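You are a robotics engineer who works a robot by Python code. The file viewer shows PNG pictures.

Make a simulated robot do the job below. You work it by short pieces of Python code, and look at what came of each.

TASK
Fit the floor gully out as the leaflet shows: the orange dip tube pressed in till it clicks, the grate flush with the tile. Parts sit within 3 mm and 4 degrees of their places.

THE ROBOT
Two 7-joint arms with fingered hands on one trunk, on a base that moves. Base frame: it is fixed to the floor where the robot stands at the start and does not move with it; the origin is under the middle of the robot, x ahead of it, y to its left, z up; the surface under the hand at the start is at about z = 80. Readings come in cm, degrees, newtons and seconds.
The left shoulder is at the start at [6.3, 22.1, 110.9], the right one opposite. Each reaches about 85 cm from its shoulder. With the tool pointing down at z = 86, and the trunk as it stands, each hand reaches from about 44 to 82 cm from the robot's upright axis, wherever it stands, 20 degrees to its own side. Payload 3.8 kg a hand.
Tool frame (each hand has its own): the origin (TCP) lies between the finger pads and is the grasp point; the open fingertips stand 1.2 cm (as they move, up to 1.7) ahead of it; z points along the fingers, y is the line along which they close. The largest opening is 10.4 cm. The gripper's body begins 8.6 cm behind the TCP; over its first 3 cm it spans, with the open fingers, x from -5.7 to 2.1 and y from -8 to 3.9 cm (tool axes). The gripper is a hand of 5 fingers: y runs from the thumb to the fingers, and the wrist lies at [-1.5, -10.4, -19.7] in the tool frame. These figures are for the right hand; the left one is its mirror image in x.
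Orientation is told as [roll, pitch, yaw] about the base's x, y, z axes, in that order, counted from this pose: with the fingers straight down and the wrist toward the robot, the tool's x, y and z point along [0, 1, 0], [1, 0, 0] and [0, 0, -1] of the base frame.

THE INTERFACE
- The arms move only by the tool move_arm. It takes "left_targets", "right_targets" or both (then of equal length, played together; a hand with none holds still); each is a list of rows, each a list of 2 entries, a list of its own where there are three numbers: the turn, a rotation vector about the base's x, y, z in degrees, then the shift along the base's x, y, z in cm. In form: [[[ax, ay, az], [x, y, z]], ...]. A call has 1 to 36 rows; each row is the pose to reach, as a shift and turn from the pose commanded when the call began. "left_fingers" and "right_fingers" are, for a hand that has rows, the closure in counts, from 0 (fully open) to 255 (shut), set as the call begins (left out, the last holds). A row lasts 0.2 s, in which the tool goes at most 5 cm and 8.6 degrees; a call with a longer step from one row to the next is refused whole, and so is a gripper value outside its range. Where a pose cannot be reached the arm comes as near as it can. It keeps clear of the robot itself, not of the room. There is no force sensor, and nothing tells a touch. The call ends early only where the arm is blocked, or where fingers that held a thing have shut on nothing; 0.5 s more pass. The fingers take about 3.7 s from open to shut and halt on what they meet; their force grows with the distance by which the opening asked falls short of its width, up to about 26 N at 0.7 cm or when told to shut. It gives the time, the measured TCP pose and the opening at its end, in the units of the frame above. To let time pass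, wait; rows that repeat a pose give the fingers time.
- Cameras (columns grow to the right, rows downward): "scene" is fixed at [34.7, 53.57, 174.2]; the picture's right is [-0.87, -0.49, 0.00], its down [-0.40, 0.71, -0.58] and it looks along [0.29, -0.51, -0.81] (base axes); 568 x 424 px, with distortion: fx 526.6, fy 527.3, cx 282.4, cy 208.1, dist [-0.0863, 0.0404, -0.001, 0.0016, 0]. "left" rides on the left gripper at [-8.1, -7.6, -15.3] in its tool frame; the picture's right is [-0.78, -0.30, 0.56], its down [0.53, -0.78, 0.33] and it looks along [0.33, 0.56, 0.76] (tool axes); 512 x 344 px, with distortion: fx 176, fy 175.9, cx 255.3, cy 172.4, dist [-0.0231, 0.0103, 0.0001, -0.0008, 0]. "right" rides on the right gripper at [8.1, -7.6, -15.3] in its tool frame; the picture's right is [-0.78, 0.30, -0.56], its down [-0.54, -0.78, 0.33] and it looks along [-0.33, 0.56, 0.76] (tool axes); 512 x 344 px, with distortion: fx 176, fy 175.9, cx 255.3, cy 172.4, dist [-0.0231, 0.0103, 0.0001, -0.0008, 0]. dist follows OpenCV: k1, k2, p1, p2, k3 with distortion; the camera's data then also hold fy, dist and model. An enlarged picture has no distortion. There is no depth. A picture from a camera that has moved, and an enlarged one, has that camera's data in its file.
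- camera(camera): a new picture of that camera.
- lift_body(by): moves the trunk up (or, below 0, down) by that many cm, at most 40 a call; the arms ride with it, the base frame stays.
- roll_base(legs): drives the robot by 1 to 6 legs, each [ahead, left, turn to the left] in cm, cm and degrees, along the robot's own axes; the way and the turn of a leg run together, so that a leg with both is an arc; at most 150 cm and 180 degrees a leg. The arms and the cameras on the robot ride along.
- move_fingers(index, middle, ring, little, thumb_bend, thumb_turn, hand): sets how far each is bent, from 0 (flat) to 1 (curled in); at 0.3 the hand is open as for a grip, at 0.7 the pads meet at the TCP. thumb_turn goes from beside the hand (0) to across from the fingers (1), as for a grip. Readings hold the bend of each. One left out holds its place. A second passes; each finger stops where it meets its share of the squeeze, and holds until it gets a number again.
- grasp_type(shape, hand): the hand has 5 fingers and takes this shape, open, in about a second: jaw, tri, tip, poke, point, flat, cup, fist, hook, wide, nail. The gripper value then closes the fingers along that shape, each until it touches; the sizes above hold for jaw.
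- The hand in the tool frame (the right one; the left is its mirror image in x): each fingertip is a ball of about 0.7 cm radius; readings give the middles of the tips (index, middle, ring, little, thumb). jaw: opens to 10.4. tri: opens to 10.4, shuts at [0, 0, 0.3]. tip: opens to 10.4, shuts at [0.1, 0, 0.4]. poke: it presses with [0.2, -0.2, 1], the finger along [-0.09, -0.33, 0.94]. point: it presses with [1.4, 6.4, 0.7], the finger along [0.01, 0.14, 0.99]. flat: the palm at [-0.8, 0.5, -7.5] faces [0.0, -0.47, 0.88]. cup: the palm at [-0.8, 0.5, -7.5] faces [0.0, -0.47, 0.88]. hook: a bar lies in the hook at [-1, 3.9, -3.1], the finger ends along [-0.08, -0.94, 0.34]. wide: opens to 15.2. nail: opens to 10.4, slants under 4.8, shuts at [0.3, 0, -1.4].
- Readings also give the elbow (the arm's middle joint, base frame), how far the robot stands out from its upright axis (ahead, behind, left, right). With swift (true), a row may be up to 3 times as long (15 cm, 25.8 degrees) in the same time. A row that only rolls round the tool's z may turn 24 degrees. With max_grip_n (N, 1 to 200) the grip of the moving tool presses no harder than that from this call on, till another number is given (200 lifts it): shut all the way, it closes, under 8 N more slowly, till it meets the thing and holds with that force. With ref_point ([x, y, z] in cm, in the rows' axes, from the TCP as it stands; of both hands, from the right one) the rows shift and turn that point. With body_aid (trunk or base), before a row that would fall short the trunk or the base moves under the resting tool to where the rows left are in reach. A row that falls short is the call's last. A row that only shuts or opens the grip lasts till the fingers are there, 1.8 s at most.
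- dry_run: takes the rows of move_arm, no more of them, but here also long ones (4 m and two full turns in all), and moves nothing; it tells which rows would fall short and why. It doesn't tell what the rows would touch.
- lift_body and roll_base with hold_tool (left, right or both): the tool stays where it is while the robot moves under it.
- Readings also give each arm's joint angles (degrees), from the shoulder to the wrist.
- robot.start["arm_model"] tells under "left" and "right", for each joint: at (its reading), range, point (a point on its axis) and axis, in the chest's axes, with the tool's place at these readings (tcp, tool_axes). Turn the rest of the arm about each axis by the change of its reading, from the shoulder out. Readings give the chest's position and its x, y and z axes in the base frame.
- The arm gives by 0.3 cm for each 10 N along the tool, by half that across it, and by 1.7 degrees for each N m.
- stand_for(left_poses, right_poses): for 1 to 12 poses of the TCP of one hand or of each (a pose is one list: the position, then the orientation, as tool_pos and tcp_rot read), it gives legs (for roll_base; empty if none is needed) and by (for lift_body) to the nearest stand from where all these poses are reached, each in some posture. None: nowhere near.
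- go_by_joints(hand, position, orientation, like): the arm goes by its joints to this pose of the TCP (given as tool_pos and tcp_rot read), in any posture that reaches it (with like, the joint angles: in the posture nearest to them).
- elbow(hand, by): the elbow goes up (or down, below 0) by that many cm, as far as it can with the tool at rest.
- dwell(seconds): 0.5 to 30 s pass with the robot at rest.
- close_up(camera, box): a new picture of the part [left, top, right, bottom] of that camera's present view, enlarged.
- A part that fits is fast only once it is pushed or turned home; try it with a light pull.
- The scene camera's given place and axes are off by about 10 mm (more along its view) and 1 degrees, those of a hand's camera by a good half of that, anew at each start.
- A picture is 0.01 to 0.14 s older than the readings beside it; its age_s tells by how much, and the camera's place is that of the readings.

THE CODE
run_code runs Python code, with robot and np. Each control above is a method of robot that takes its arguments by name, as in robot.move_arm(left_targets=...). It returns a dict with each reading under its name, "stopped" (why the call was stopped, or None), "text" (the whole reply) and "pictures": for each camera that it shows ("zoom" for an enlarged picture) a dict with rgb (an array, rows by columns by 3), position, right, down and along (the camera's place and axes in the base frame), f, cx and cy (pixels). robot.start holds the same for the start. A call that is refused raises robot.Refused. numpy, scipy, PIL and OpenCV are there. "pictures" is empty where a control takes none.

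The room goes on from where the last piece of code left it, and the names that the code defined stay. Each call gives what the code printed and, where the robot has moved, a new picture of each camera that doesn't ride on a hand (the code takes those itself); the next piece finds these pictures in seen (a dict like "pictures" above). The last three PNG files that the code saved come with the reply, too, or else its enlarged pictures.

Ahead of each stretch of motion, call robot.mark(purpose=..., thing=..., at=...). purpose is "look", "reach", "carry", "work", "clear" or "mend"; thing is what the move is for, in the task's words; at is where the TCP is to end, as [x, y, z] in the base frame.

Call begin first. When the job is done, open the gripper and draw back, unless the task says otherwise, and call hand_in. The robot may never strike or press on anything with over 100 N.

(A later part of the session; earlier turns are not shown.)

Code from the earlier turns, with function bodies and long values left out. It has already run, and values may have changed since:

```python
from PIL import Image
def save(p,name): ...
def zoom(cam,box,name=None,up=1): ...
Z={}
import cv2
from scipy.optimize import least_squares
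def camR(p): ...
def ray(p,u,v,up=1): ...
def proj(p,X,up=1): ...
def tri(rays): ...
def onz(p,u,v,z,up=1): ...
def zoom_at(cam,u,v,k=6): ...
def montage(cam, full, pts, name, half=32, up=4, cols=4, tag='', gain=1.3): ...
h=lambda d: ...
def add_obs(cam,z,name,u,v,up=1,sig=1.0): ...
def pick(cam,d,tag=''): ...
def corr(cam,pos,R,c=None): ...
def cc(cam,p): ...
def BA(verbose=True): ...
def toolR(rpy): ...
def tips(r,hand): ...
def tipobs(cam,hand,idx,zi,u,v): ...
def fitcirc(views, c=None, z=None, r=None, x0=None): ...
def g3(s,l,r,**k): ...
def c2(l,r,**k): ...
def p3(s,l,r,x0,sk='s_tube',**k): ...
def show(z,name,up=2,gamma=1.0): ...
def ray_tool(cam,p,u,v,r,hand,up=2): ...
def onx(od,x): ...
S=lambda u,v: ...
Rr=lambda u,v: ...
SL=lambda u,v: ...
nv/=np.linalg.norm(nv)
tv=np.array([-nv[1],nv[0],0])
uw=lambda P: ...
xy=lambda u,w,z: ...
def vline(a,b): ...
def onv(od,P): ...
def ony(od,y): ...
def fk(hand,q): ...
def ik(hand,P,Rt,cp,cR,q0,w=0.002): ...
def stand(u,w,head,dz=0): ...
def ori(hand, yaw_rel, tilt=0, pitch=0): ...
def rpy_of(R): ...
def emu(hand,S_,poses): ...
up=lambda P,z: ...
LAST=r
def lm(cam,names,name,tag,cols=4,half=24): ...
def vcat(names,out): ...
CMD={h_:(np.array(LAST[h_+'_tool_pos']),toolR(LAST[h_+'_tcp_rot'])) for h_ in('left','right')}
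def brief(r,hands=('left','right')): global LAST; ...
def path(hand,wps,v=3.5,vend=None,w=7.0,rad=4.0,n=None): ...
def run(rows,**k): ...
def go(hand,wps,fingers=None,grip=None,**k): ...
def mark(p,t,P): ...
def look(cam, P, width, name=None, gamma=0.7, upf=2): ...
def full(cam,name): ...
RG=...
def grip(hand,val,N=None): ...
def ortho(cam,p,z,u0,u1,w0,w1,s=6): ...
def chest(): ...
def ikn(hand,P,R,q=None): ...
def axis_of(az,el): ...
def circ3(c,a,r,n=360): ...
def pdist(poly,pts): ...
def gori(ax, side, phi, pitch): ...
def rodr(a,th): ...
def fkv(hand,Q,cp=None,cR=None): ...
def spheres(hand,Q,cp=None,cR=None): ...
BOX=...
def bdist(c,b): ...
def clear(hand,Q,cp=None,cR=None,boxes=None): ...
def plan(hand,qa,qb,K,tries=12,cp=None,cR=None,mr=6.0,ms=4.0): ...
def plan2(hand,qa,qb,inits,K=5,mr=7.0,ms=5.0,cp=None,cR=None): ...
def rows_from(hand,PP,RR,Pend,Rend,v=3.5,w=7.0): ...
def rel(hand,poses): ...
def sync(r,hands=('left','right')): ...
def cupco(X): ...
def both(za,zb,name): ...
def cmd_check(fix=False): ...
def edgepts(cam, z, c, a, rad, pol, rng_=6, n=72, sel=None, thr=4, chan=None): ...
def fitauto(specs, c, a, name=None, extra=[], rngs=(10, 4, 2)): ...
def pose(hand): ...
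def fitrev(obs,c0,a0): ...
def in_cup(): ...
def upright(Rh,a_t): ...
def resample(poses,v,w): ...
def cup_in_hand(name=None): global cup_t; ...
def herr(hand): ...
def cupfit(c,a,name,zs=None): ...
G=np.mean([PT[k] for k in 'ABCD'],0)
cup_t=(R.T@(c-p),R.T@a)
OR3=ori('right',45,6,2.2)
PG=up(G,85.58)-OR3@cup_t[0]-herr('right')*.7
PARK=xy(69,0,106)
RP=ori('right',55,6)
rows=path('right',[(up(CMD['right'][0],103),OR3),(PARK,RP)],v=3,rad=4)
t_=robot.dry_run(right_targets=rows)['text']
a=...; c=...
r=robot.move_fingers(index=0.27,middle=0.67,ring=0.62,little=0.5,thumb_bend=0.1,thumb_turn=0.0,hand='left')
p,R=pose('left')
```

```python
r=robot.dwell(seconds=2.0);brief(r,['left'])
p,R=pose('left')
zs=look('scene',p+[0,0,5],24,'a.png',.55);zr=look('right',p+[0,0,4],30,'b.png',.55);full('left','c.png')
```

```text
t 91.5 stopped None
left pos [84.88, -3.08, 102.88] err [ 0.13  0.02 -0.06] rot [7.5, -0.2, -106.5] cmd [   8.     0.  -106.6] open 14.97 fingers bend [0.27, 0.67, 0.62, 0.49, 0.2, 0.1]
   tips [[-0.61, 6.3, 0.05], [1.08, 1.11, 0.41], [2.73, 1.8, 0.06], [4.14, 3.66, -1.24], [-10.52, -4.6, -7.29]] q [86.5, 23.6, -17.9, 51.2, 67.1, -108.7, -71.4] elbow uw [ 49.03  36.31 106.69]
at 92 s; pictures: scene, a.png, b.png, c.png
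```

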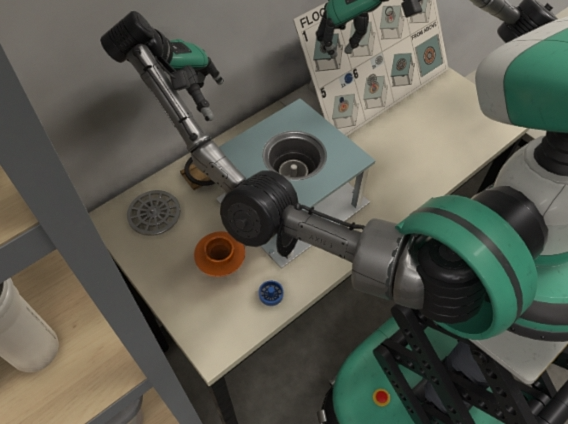

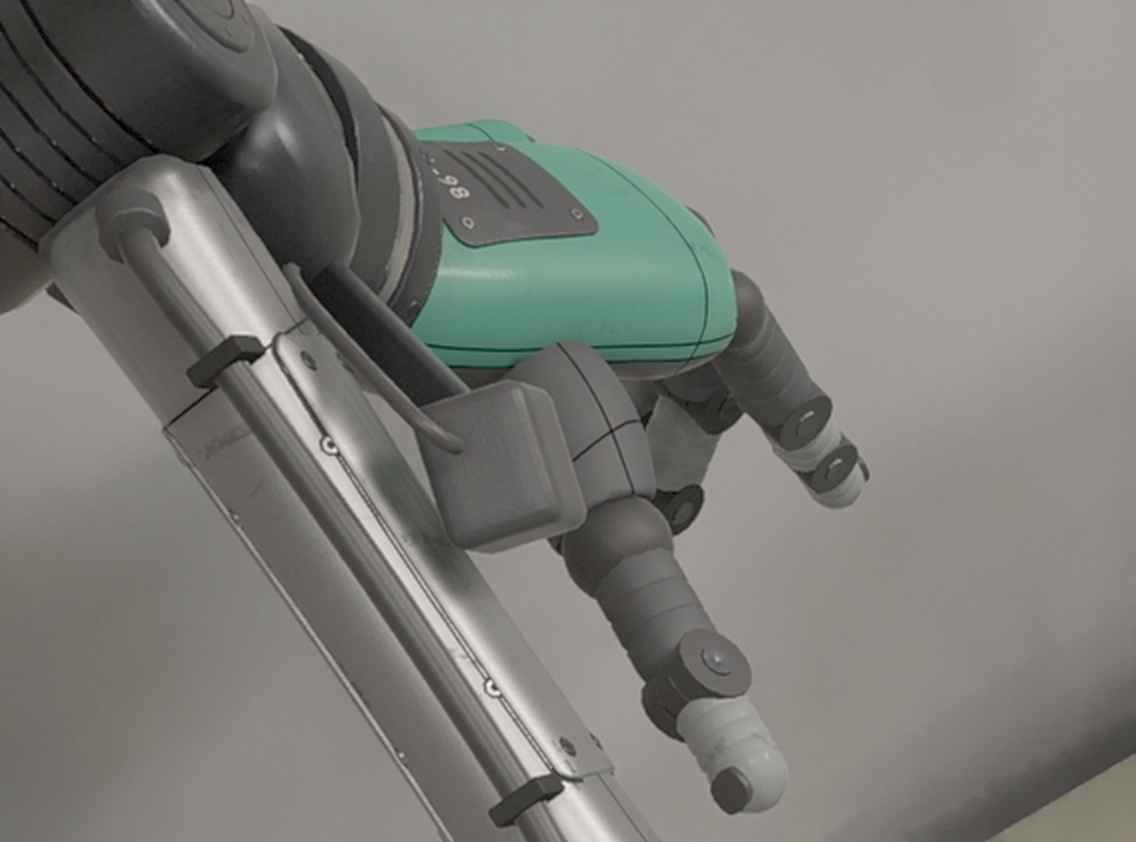

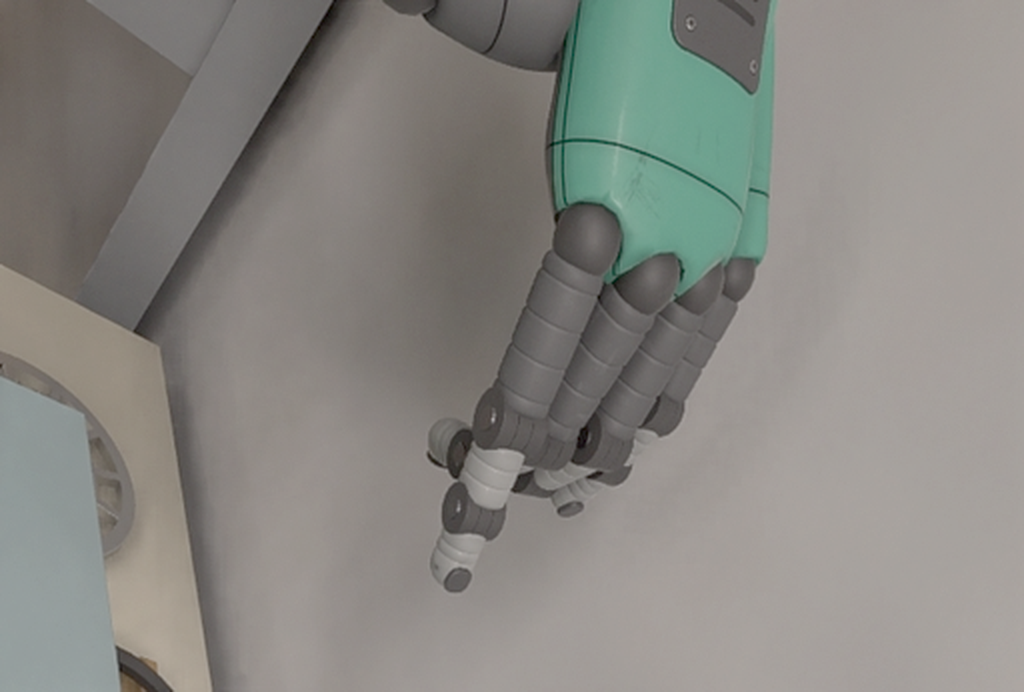

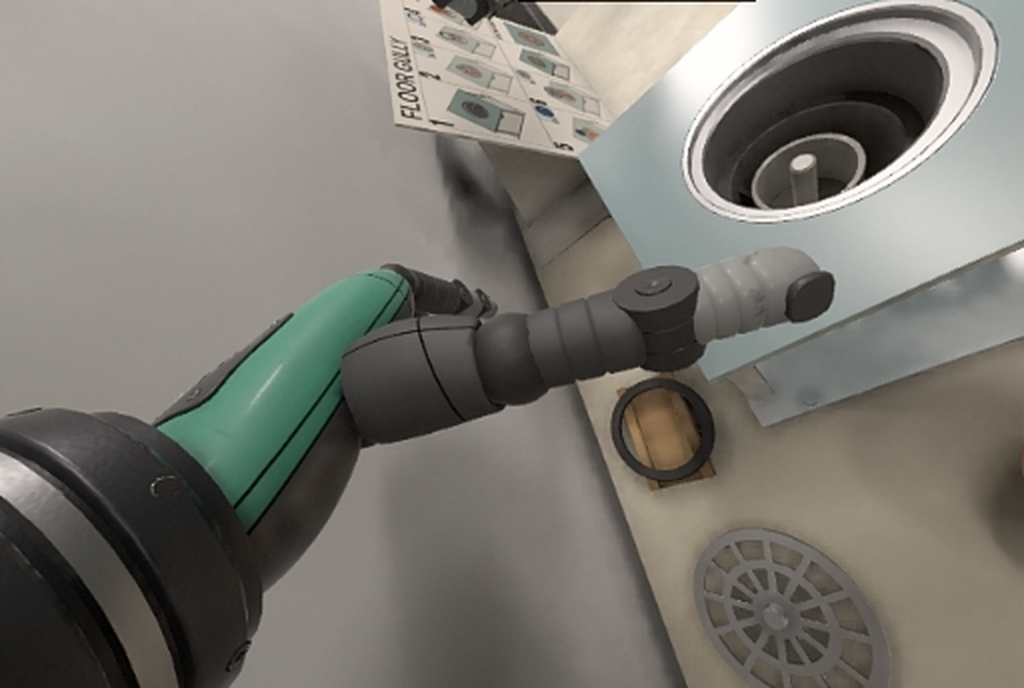

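```python
zl=look('left',RG[:3],15)
views=[('scene',Z['s_ring2'],2,[(573,223),(277,470),(540,661),(350,603),(700,245)]),('right',Z['r_ring'],2,[(370,181),(228,208),(550,208),(700,285),(761,400),(690,491)]),('left',Z['l_ring2'],2,[(480,100),(275,315),(540,576),(748,355),(650,157),(700,492),(400,533),(330,178)])]
RG,e=fitcirc(views,x0=[84,-3,81,4]);print('inner top',RG,e,uw(RG[:3]))
print('inner bottom',fitcirc([('scene',Z['s_ring2'],2,[(575,250),(400,302),(700,271)]),('right',Z['r_ring'],2,[(370,206),(550,232),(260,226)])],c=RG,r=RG[3],x0=RG))
print('outer',fitcirc([('left',Z['l_ring2'],2,[(490,46),(227,320)]),('scene',Z['s_ring2'],2,[(204,470)])],c=RG,z=RG[2]-.12,x0=RG))
s_,l_,r_=cc('scene',Z['s_ring2']),cc('left',Z['l_ring2']),cc('right',Z['r_ring'])
print('rail corner',tri([ray(s_,352,772,2),ray(l_,825,607,2)]),tri([ray(r_,892,496,2),ray(l_,257,119,2)]),tri([ray(r_,857,514,2),ray(l_,300,99,2)]))
X=tri([ray(r_,857,514,2),ray(l_,300,99,2)])[0];print('plate top',onv(ray(r_,858,535,2),X))
c,a,e=fitauto([('left',zl,0,RG[3],-1,{'sel':lambda X,p:(X-RG[:3])@xy(-1,.6,0)>0})],RG[:3],np.array([0,0,1.]),'a.png');print(c,a,e)
q=cc('left',zl);pts=edgepts('left',zl,RG[:3],np.array([0,0,1.]),RG[3],-1,8,sel=lambda X,p:(X-RG[:3])@xy(-1,.6,0)>0)
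print(fitcirc([('left',zl,1,pts)],z=RG[2],r=RG[3],x0=RG))
```

```text
inner top [84.57 -3.12 81.52  3.9 ] 0.053 [79.78 28.24 81.52]
inner bottom (array([84.57, -3.12, 80.89,  3.9 ]), 0.024)
outer (array([84.57, -3.12, 81.4 ,  4.9 ]), 0.012)
rail corner (array([84.09,  2.85, 81.02]), [0.02, 0.02]) (array([84.95, -9.01, 80.92]), [0.05, 0.05]) (array([84.12, -8.66, 80.93]), [0.01, 0.01])
plate top [84.07 -8.57 80.28]
[84.72 -3.22 81.08] [ 0.03 -0.08  1.  ] 0.006
(array([84.72, -3.2 , 81.52,  3.9 ]), 0.016)
at 92 s; pictures: a.png
```

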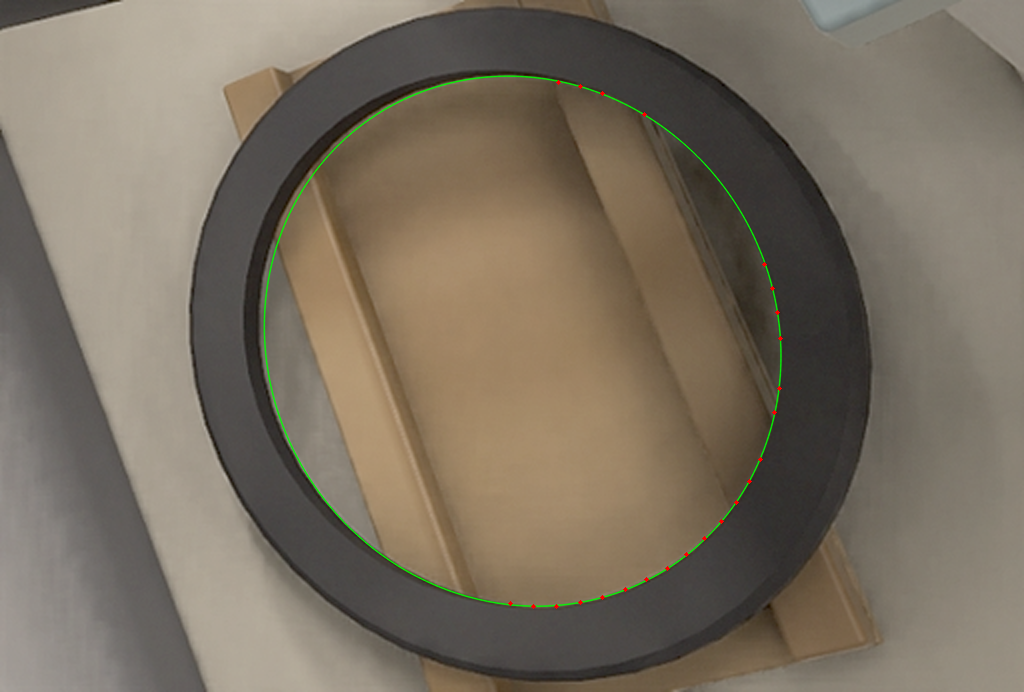

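```python
def circum(T):
    A=2*(T[1:,:2]-T[0,:2]);b=(T[1:,:2]**2).sum(1)-(T[0,:2]**2).sum();c=np.linalg.solve(A,b);return np.array([*c,T[:,2].mean()]),np.linalg.norm(T[0,:2]-c)
Tf=np.array([[-0.63,6.8,-0.22],[1.1,0.72,0.4],[2.72,1.45,0.04]]);Tp=np.array([[-0.63,6.8,-0.22],[1.1,1.45,0.43],[2.72,2.2,0.05]])
for tl,pt in[(-7,-3),(-8,-3),(-9,-2.5)]:
    R=ori('left',-72,tl,pt);print(tl,pt,(Tf@R.T)[:,2],circum(Tf@R.T),circum(Tp@R.T))
OL=ori('left',-72,-8,-2.5)
RC=np.array([84.62,-3.15,81.52])
P=up(RC,81.12)-circum(Tp@OL.T)[0];print(uw(P))
HS=np.array([[0,5,0,1.5],[-1.5,3,-6,3.5],[-1.5,-1,-10,4.5],[-1.5,-5.5,-14.5,4.5],[8.6,-8.4,-16.4,2.7],[4,-9,-18,2.5],[9.3,-5.8,-5,1],[4.5,-4,-7,1.8]])
q=ikn('left',P,OL)
for dz in(15,10,5,0):
    q,e,_=ik('left',P+[0,0,dz],OL,*chest(),q);print(dz,{k:(round(float(v.min()),1),int(v.argmin())) for k,v in clear('left',q,boxes=BOX).items() if v.min()<8})
rows=path('left',[(P+[0,0,15],OL),(P+[0,0,2],OL)],v=2.8)
print(robot.dry_run(left_targets=rows+rel('left',[(P,OL)]))['text'])
```

```text
-7 -3 [-0.06 -0.57 -0.45] (array([ 0.35, -3.89, -0.36]), np.float64(3.192404512731607)) (array([ 0.44, -4.31, -0.4 ]), np.float64(2.8660492808469593))
-8 -3 [-0.05 -0.59 -0.49] (array([ 0.35, -3.89, -0.38]), np.float64(3.190953008133187)) (array([ 0.43, -4.31, -0.41]), np.float64(2.864136697925502))
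-9 -2.5 [ 0.02 -0.6  -0.53] (array([ 0.34, -3.89, -0.37]), np.float64(3.187121952601767)) (array([ 0.43, -4.31, -0.4 ]), np.float64(2.8597295609616804))
[77.84 32.07 81.5 ]
[ 69.  25. -18.  42.  65. -97. -71.] 0.0 elbow [47. 37. 99.] wrist [ 79.  43. 101.]
15 {'stand': (4.4, 2), 'wall': (2.5, 6)}
10 {'stand': (2.8, 2), 'wall': (2.5, 6)}
5 {'table': (4.8, 7), 'stand': (1.7, 2), 'wall': (2.5, 6)}
0 {'table': (-0.2, 7), 'stand': (0.8, 2), 'wall': (2.5, 6)}
every row is in reach
left fingertips at the last pose, as now bent (base frame): [[83.1, -5.1, 81.2], [85.1, 0.0, 80.9], [86.8, -0.8, 81.1], [88.2, -2.7, 82.0], [75.1, 6.0, 90.4]]
at 92 s; pictures: scene
```

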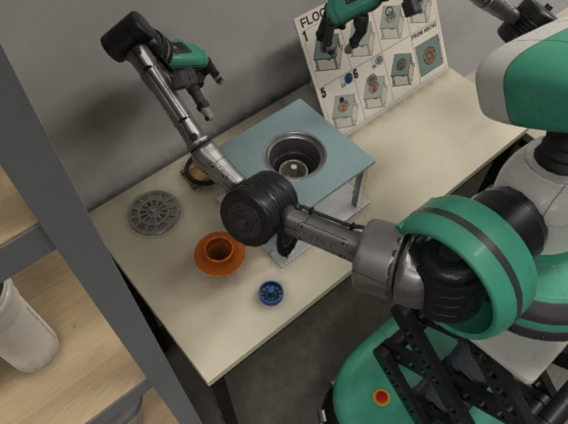

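```python
OL=ori('left',-72,-8,-7.5);print((Tf@OL.T)[:,2],(Tp@OL.T)[:,2])
P=up(RC,81.12)-circum(Tp@OL.T)[0]
mark('reach','black sealing ring',P)
r=robot.move_fingers(index=0.24,middle=0.64,ring=0.59,little=0.52,thumb_bend=0.1,thumb_turn=0.3,hand='left')
r=robot.elbow(hand='left',by=6);brief(r,['left'])
rows=path('left',[(P+[0,0,14],OL),(P+[0,0,2],OL)],v=2.8)
t_=robot.dry_run(left_targets=rows+rel('left',[(P,OL)]))['text'];print(t_)
if t_.startswith('every'):
    run({'left':rows})
    print({k:(round(float(v.min()),1),int(v.argmin())) for k,v in clear('left',np.array(LAST['left_joint angles']),boxes=BOX).items() if v.min()<8})
    zl=look('left',RC+[0,0,1],17,'a.png',.55);zs=look('scene',RC+[0,0,2],17,'b.png',.55);zr=look('right',RC+[0,0,2],17,'c.png',.55)
```

```text
[-0.58 -0.64 -0.61] [-0.58 -0.76 -0.71]
t 94.1 stopped None
left pos [84.88, -3.13, 102.9] err [ 0.13 -0.03 -0.04] rot [8.0, -0.3, -106.5] cmd [   8.     0.  -106.6] open 14.35 fingers bend [0.25, 0.64, 0.59, 0.52, 0.15, 0.28]
   tips [[-0.63, 6.4, -0.02], [1.05, 1.51, 0.43], [2.77, 2.16, -0.02], [4.3, 3.29, -1.25], [-9.16, -6.03, -4.83]] q [102.3, 38.8, -67.2, 51.5, 109.1, -90.2, -70.9] elbow uw [ 46.26  41.64 112.75]
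every row is in reach
left fingertips at the last pose, as now bent (base frame): [[83.0, -5.2, 81.1], [85.1, -0.4, 81.1], [86.8, -1.2, 81.1], [88.4, -2.6, 82.0], [76.2, 6.9, 88.7]]
t 96.4 stopped None
left pos [84.17, 1.3, 83.84] err [-0.08  0.18  0.04] rot [-8.1, 7.2, -94.3] cmd [ -8.07   7.43 -94.65] open 14.43 fingers bend [0.25, 0.64, 0.59, 0.52, 0.12, 0.28]
   tips [[-0.66, 6.58, -0.03], [1.05, 1.51, 0.43], [2.77, 2.16, -0.02], [4.3, 3.29, -1.25], [-9.18, -6.1, -4.85]] q [87.1, 37.3, -71.9, 43.8, 105.9, -84.0, -66.4] elbow uw [ 46.47  40.59 105.84]
{"left joints allow a turn about the tool's z of": [10.0, -180.0]}
{'table': (1.6, 7), 'stand': (2.4, 14), 'wall': (2.0, 6)}
at 96 s; pictures: scene, a.png, b.png, c.png
```

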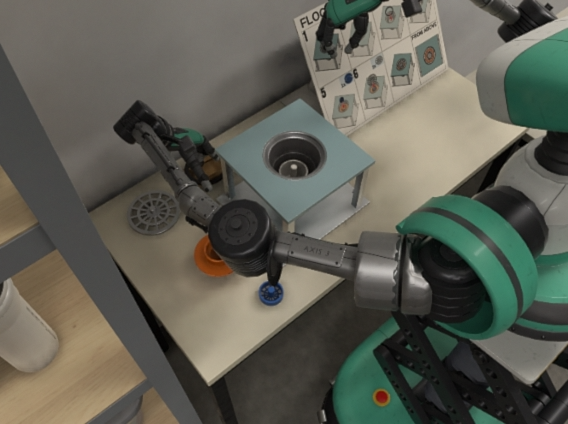

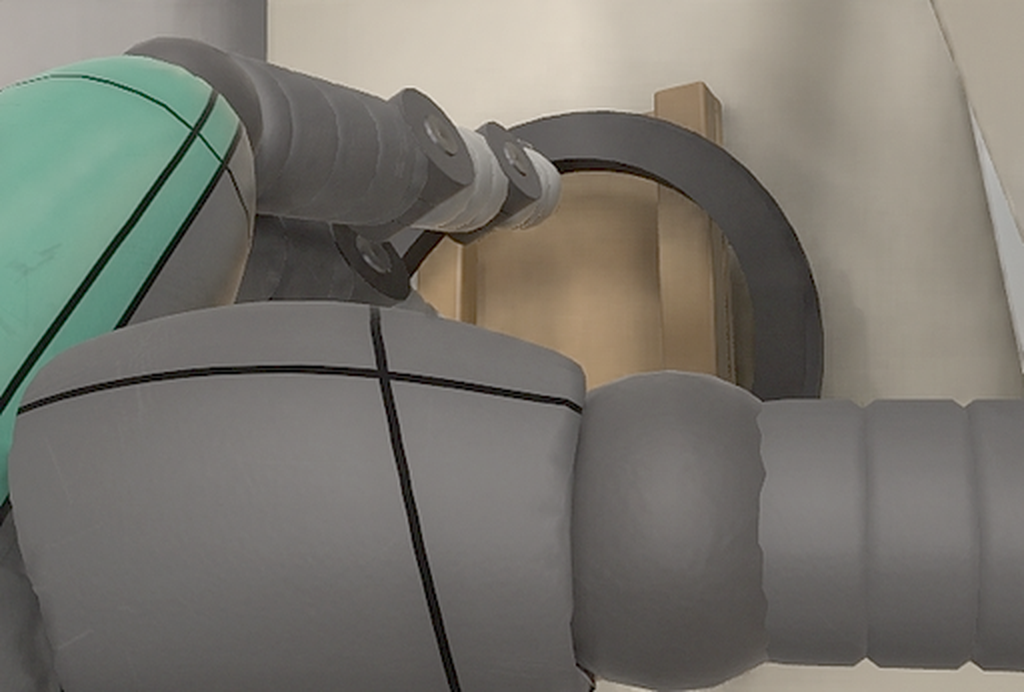

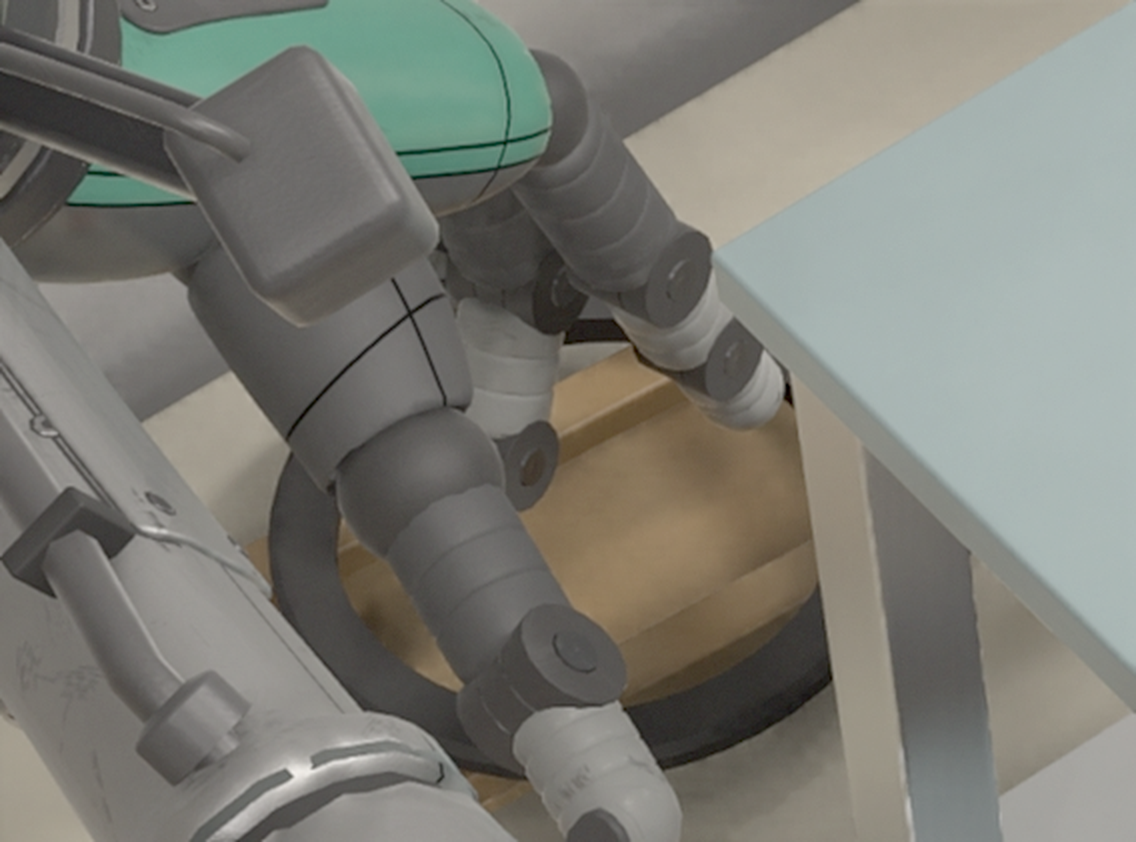

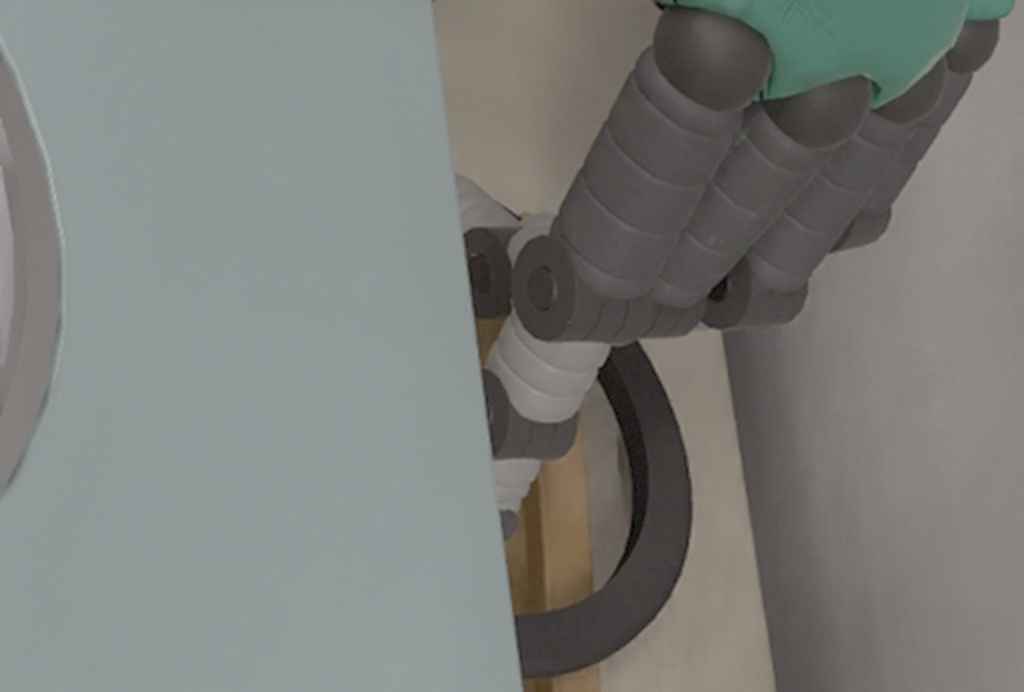

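```python
r=robot.move_fingers(index=0.225,little=0.3,hand='left');brief(r,['left'])
zl=look('left',RC+[0,0,1],17);zs=look('scene',RC+[0,0,2],17)
def overlay(cam,z,balls=(),circles=(),g=.55):
    q=cc(cam,z);im=cv2.resize((255*(z['rgb']/255.)**g).astype('uint8'),None,fx=2,fy=2,interpolation=cv2.INTER_CUBIC)
    for X in balls:
        d=X-q['position'];d/=np.linalg.norm(d)
        cv2.polylines(im,[(proj(q,circ3(X,d,.7,60),2)*16).astype(np.int32)],True,(255,0,0),1,cv2.LINE_AA,4)
    for c_,r_ in circles:
        cv2.polylines(im,[(proj(q,circ3(np.array(c_),np.array([0,0,1.]),r_,120),2)*16).astype(np.int32)],True,(0,255,0),1,cv2.LINE_AA,4)
    return Image.fromarray(im)
tp=tips(LAST,'left')
overlay('left',zl,tp[:4],[(RC,3.9),(RC-[0,0,.12],4.9)]).save('a.png');overlay('scene',zs,tp[:4],[(RC,3.9),(RC-[0,0,.12],4.9)]).save('b.png')
```

```text
t 97.6 stopped None
left pos [84.17, 1.33, 83.86] err [-0.08  0.21  0.06] rot [-8.1, 7.2, -94.3] cmd [ -8.07   7.43 -94.65] open 14.79 fingers bend [0.22, 0.64, 0.59, 0.32, 0.11, 0.28]
   tips [[-0.67, 7.04, -0.21], [1.05, 1.51, 0.43], [2.77, 2.16, -0.02], [4.36, 5.55, -1.88], [-9.18, -6.1, -4.85]] q [87.1, 37.4, -71.9, 43.9, 105.9, -84.0, -66.3] elbow uw [ 46.53  41.12 105.69]
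at 98 s; pictures: scene, a.png, b.png
```

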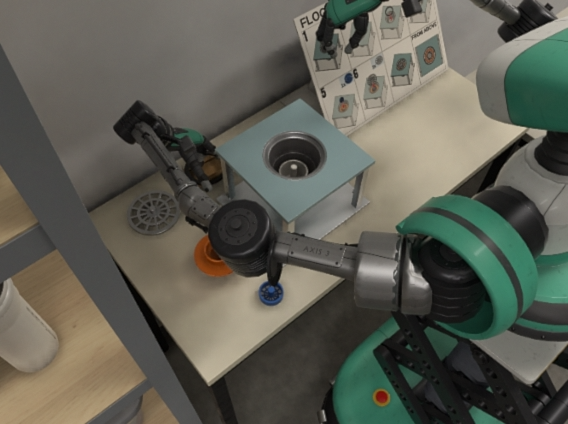

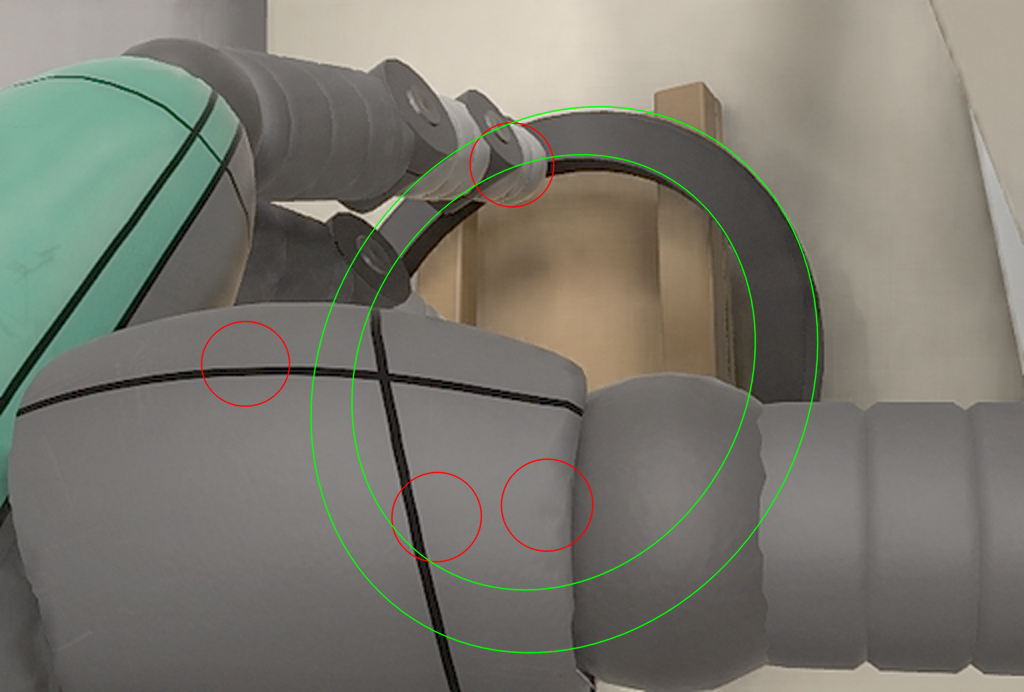

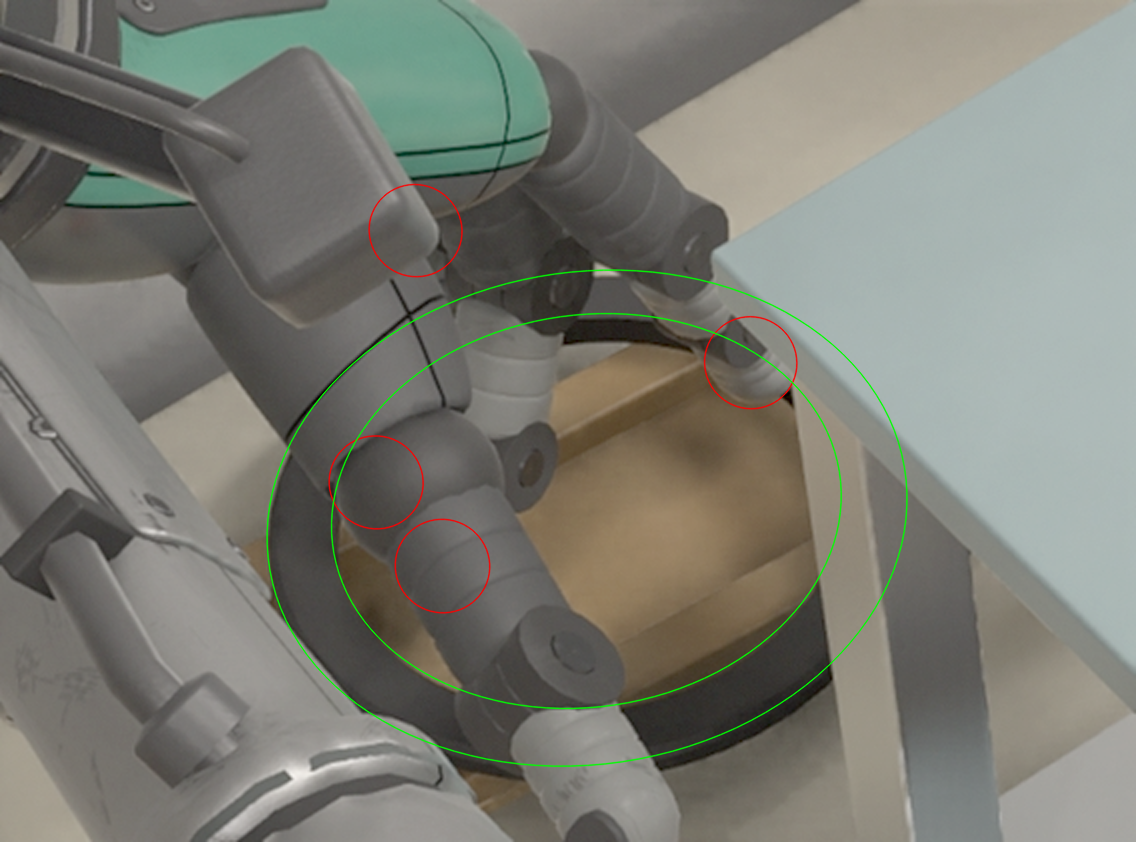

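```python
RC=np.array([84.57,-3.09,81.52])
OL=ori('left',-72,-4.5,-6.5);Tp=np.array(LAST['left_fingertips'][:4]);W_=Tp@OL.T
cc_,rr_=circum(W_[:3]);P=up(RC,81.13)-cc_+xy(0,.04,0);print(rr_,(P+W_)[:,2],np.linalg.norm((P+W_-RC)[:,:2],axis=1))
mark('reach','black sealing ring',P)
e_=herr('left')*.8
go('left',[(P-e_+[0,0,1.3],OL),(P-e_,OL)],v=.6,rad=.3)
tp=tips(LAST,'left');print(tp[:4,2],np.linalg.norm((tp-RC)[:4,:2],axis=1))
zl=look('left',RC,15);zs=look('scene',RC+[0,0,1],15)
overlay('left',zl,tp[:4],[(RC,3.9),(RC-[0,0,.12],4.9)]).save('a.png');overlay('scene',zs,tp[:4],[(RC,3.9),(RC-[0,0,.12],4.9)]).save('b.png')
```

```text
2.99637662541666 [81.15 81.   81.24 82.58] [2.96 3.04 3.03 3.85]
t 99.6 stopped None
left pos [84.1, 1.22, 81.54] err [-0.01 -0.04 -0.1 ] rot [-4.4, 6.2, -93.8] cmd [ -4.53   6.48 -94.11] open 14.8 fingers bend [0.22, 0.65, 0.59, 0.33, 0.11, 0.29]
   tips [[-0.67, 7.04, -0.21], [1.15, 1.36, 0.35], [2.77, 2.16, -0.02], [4.28, 5.41, -1.78], [-9.27, -6.11, -5.01]] q [83.4, 40.8, -70.9, 50.0, 105.2, -78.4, -66.9] elbow uw [ 45.25  42.34 104.57]
{"left joints allow a turn about the tool's z of": [10.0, -180.0]}
[81.04 80.96 81.12 82.39] [3.1  2.99 2.94 3.86]
at 100 s; pictures: scene, a.png, b.png
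```

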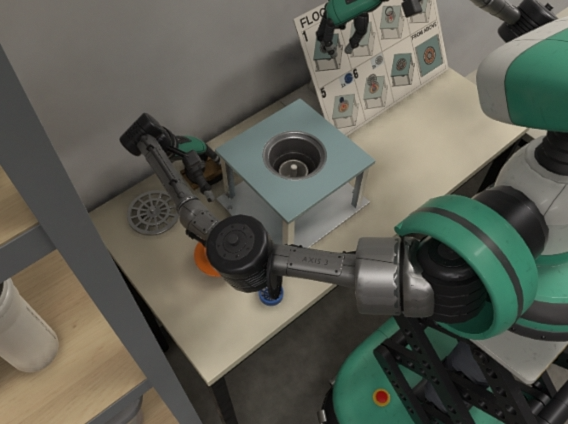

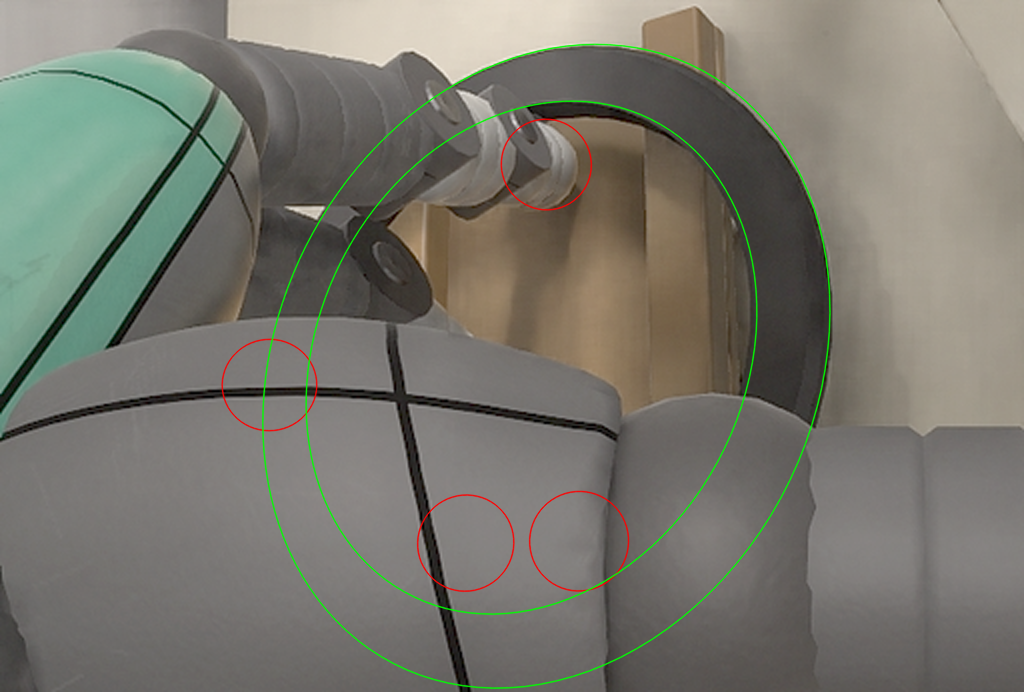

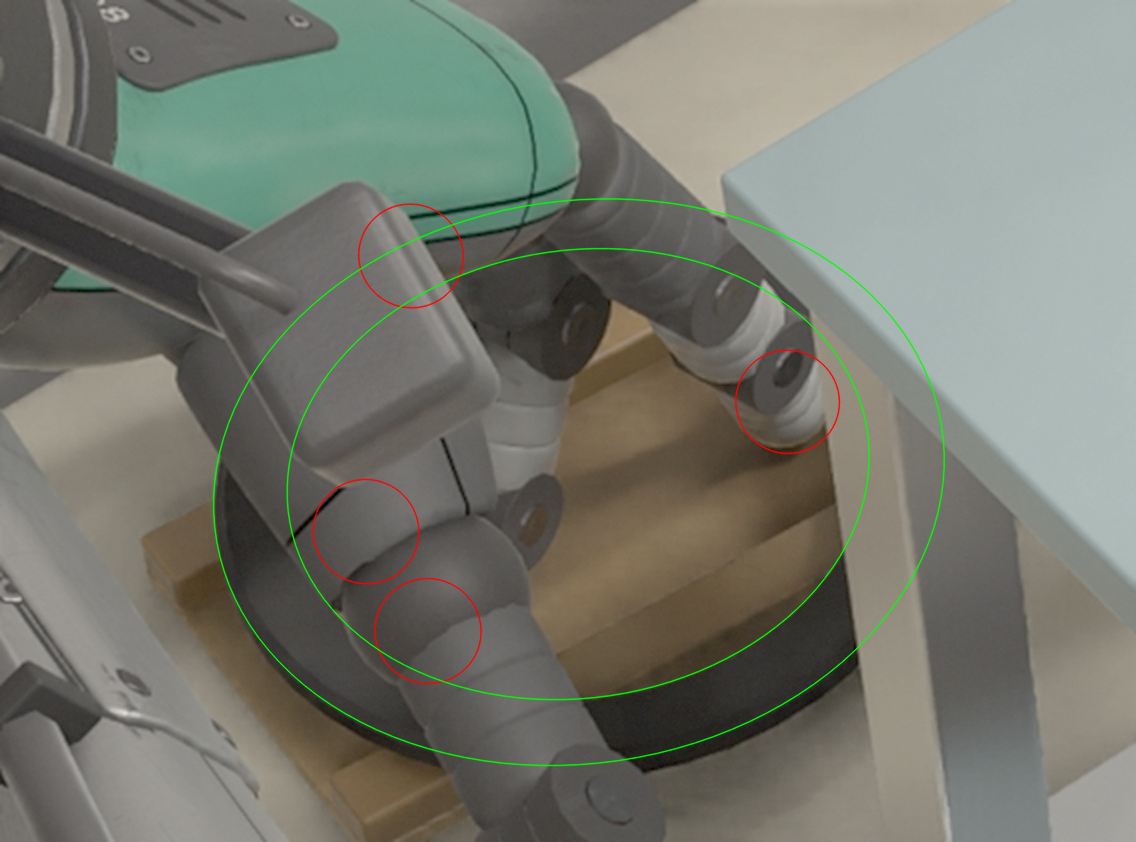

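```python
run({'left':[[[0,0,0],[0,0,.08]]]},max_grip_n=4)
r=robot.move_fingers(middle=0.71,ring=0.66,hand='left');brief(r,['left'])
BL=[205,140,295,200]
za=zoom('left',BL)
tp=tips(LAST,'left');print(circum(tp[:3]))
mark('carry','black sealing ring',up(G,92))
go('left',[(CMD['left'][0]+[0,0,1.0],None)],v=.5)
zb=zoom('left',BL);both(za,zb,'a.png')
tp=tips(LAST,'left');print(circum(tp[:3]),tp[:3,2])
zs=look('scene',RC+[0,0,1],15);zr=look('right',RC+[0,0,2],17)
overlay('scene',zs,tp[:4],[(RC+[0,0,1],3.9),(RC+[0,0,.88],4.9)]).save('b.png');overlay('right',zr,tp[:4],[(RC+[0,0,1],3.9),(RC+[0,0,.88],4.9)]).save('c.png')
```

```text
t 100.5 stopped None
left pos [84.11, 1.26, 81.54] err [-0.   -0.   -0.18] rot [-4.5, 6.3, -93.8] cmd [ -4.53   6.48 -94.11] open 14.78 fingers bend [0.22, 0.65, 0.59, 0.39, 0.1, 0.29]
   tips [[-0.67, 7.04, -0.21], [1.15, 1.36, 0.35], [2.77, 2.16, -0.02], [4.16, 4.85, -1.61], [-9.27, -6.11, -5.01]] q [83.5, 40.8, -70.9, 49.9, 105.2, -78.5, -66.8] elbow uw [ 45.19  42.27 104.6 ]
{"left joints allow a turn about the tool's z of": [20.0, -180.0]}
t 101.8 stopped None
left pos [84.11, 1.25, 81.55] err [-0.   -0.01 -0.17] rot [-4.5, 6.2, -93.8] cmd [ -4.53   6.48 -94.11] open 14.78 fingers bend [0.23, 0.7, 0.62, 0.41, 0.1, 0.29]
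   tips [[-0.74, 6.9, -0.17], [1.11, 0.83, 0.25], [2.78, 1.96, -0.04], [4.2, 4.59, -1.38], [-9.27, -6.11, -5.01]] q [83.5, 40.8, -70.9, 49.9, 105.2, -78.5, -66.8] elbow uw [ 45.19  42.27 104.6 ]
(array([84.1 , -2.61, 81.11]), np.float64(3.1800889467208915))
t 103.4 stopped None
left pos [84.22, 1.17, 82.64] err [ 0.11 -0.09 -0.08] rot [-4.5, 6.3, -93.8] cmd [ -4.53   6.48 -94.11] open 14.29 fingers bend [0.28, 0.71, 0.64, 0.4, 0.1, 0.29]
   tips [[-0.7, 6.2, 0.09], [1.08, 0.54, 0.29], [2.75, 1.47, 0.07], [4.05, 4.77, -1.38], [-9.27, -6.11, -5.01]] q [85.5, 41.2, -73.3, 50.2, 107.0, -78.6, -66.4] elbow uw [ 45.24  42.53 105.51]
{"left joints allow a turn about the tool's z of": [20.0, -180.0]}
(array([84.51, -2.29, 82.11]), np.float64(2.987182221460101)) [81.93 82.21 82.19]
at 103 s; pictures: scene, a.png, b.png, c.png
```

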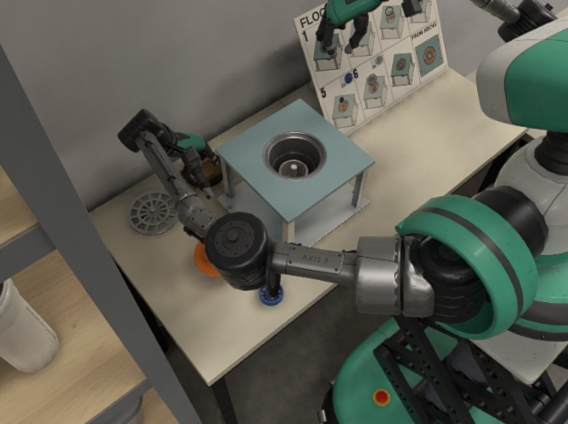

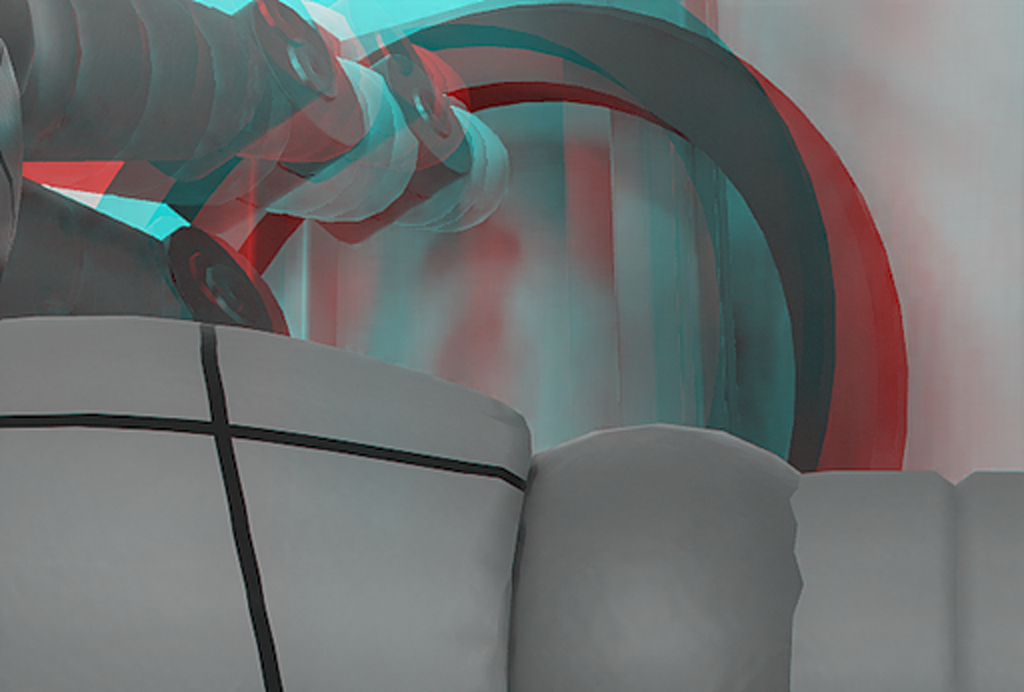

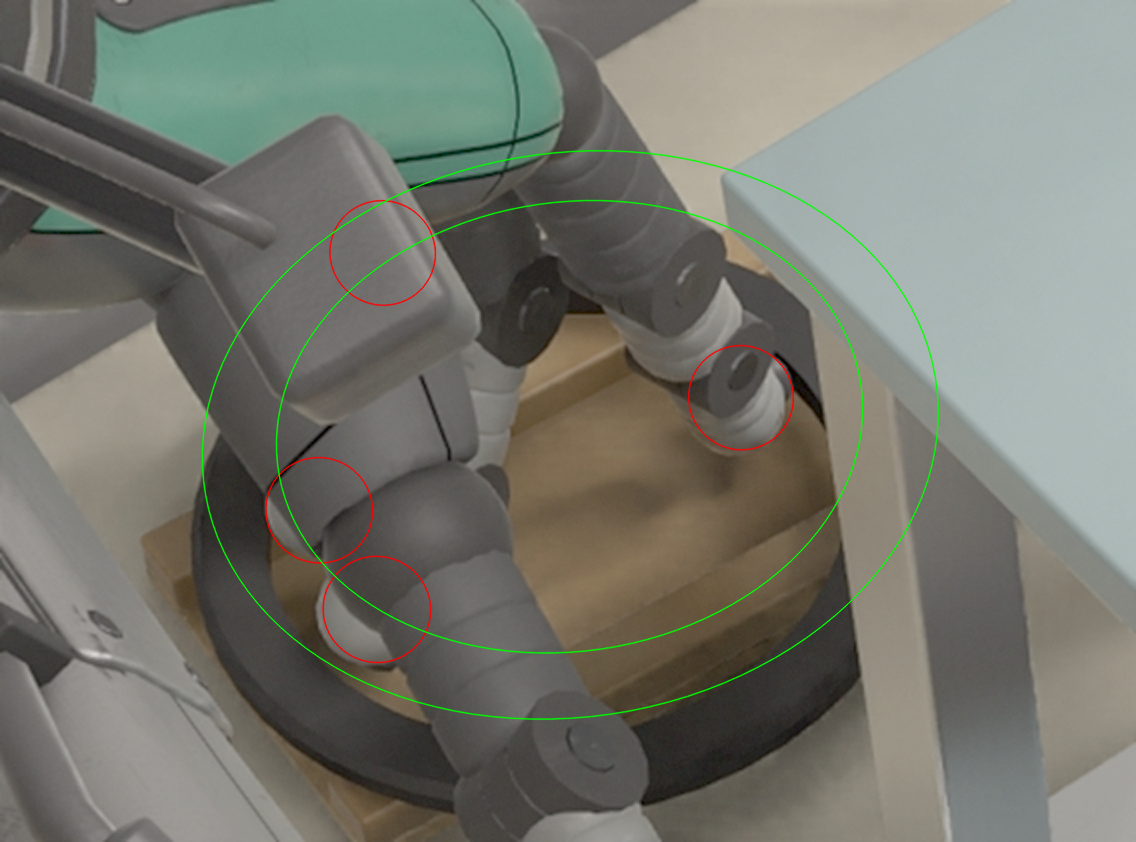

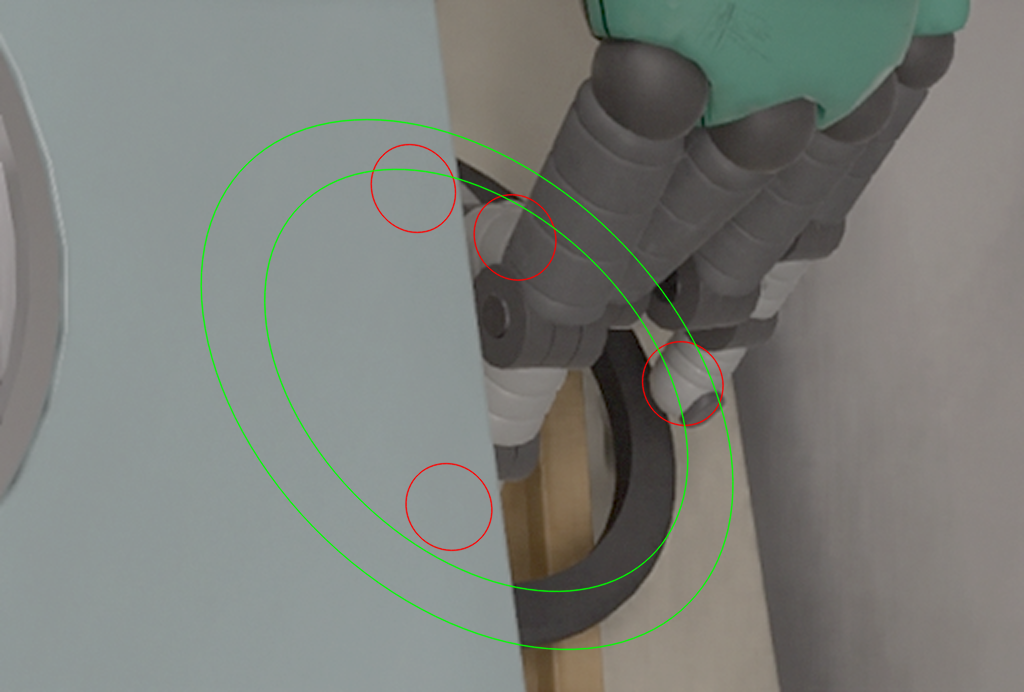

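```python
for i in range(3):
    r=robot.dwell(seconds=0.7);print(r['clock'],r['left_bend'],r['left_fingertips'])
LAST=r
```

```text
104.1 [0.24, 0.71, 0.66, 0.4, 0.09, 0.29] [[-0.73, 6.69, -0.12], [1.08, 0.54, 0.29], [2.64, 1.28, 0.04], [4.05, 4.77, -1.38], [-9.27, -6.11, -5.01]]
104.8 [0.25, 0.71, 0.66, 0.4, 0.09, 0.29] [[-0.66, 6.51, -0.01], [1.08, 0.54, 0.29], [2.64, 1.28, 0.04], [4.05, 4.77, -1.38], [-9.27, -6.11, -5.01]]
105.5 [0.25, 0.71, 0.66, 0.4, 0.09, 0.29] [[-0.66, 6.51, -0.01], [1.08, 0.54, 0.29], [2.64, 1.28, 0.04], [4.05, 4.77, -1.38], [-9.27, -6.11, -5.01]]
at 105 s; pictures: scene
```

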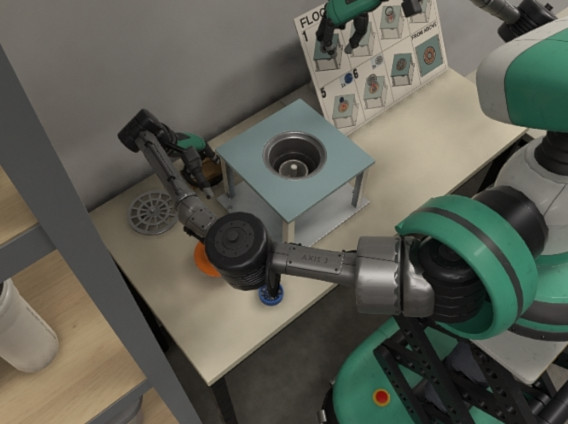

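```python
mark('mend','black sealing ring',CMD['left'][0]-[0,0,1])
r=robot.move_fingers(index=0.28,middle=0.70,ring=0.645,little=0.92,hand='left')
r=robot.dwell(seconds=1.0);brief(r,['left'])
zl=look('left',RC,15);zs=look('scene',RC+[0,0,1],15);zr=look('right',RC+[0,0,2],17)
RC2=RC+xy(-.15,.55,0)
def ringfit(c,specs,rngs=(10,5,3),free_z=False):
    for rg_ in rngs:
        rs=[]
        for cam,z,dh,rad,pol,sel in specs:
            pts=edgepts(cam,z,c+[0,0,dh],np.array([0,0,1.]),rad,pol,rg_,n=120,sel=sel,thr=3)
            if len(pts): rs.append((cc(cam,z),dh,rad,pts))
        def f(x):
            x=np.array([x[0],x[1],x[2] if free_z else c[2]])
            return np.concatenate([pdist(proj(q,circ3(x+[0,0,dh],np.array([0,0,1.]),rad,180)),pts)*((x-q['position'])@q['along'])/q['f'] for q,dh,rad,pts in rs])
        s=least_squares(f,c,loss='cauchy',f_scale=.03);c=np.array([s.x[0],s.x[1],s.x[2] if free_z else c[2]])
    return c,round(float(np.median(np.abs(s.fun))),3),len(s.fun)
def arc(c,a0,a1): return lambda X,p:(np.degrees(np.arctan2((X-c)@tv,(X-c)@nv))-a0)%360<(a1-a0)
RC2,e,n_=ringfit(RC2,[('left',zl,-.12,4.9,1,arc(RC2,195,270)),('left',zl,-.6,3.9,-1,arc(RC2,225,262))]);print(RC2,e,n_)
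print(ringfit(RC2,[('scene',zs,0,3.9,-1,arc(RC2,60,230))]))
tp=tips(LAST,'left')
overlay('left',zl,tp[:4],[(RC2,3.9),(RC2-[0,0,.12],4.9)]).save('a.png');overlay('scene',zs,tp[:4],[(RC2,3.9),(RC2-[0,0,.12],4.9)]).save('b.png');overlay('right',zr,tp[:4],[(RC2,3.9),(RC2-[0,0,.12],4.9)]).save('c.png')
```

```text
t 107.7 stopped None
left pos [84.22, 1.16, 82.61] err [ 0.11 -0.1  -0.11] rot [-4.5, 6.3, -93.8] cmd [ -4.53   6.48 -94.11] open 13.96 fingers bend [0.33, 0.7, 0.64, 0.56, 0.09, 0.29]
   tips [[-0.62, 5.66, 0.3], [1.17, 0.67, 0.44], [2.76, 1.63, 0.02], [4.12, 2.29, -1.0], [-9.27, -6.11, -5.01]] q [85.5, 41.2, -73.3, 50.2, 107.0, -78.6, -66.4] elbow uw [ 45.24  42.53 105.51]
[84.53 -2.53 81.52] 0.006 39
(array([84.48, -2.4 , 81.52]), 0.007, 16)
at 108 s; pictures: scene, a.png, b.png, c.png
```

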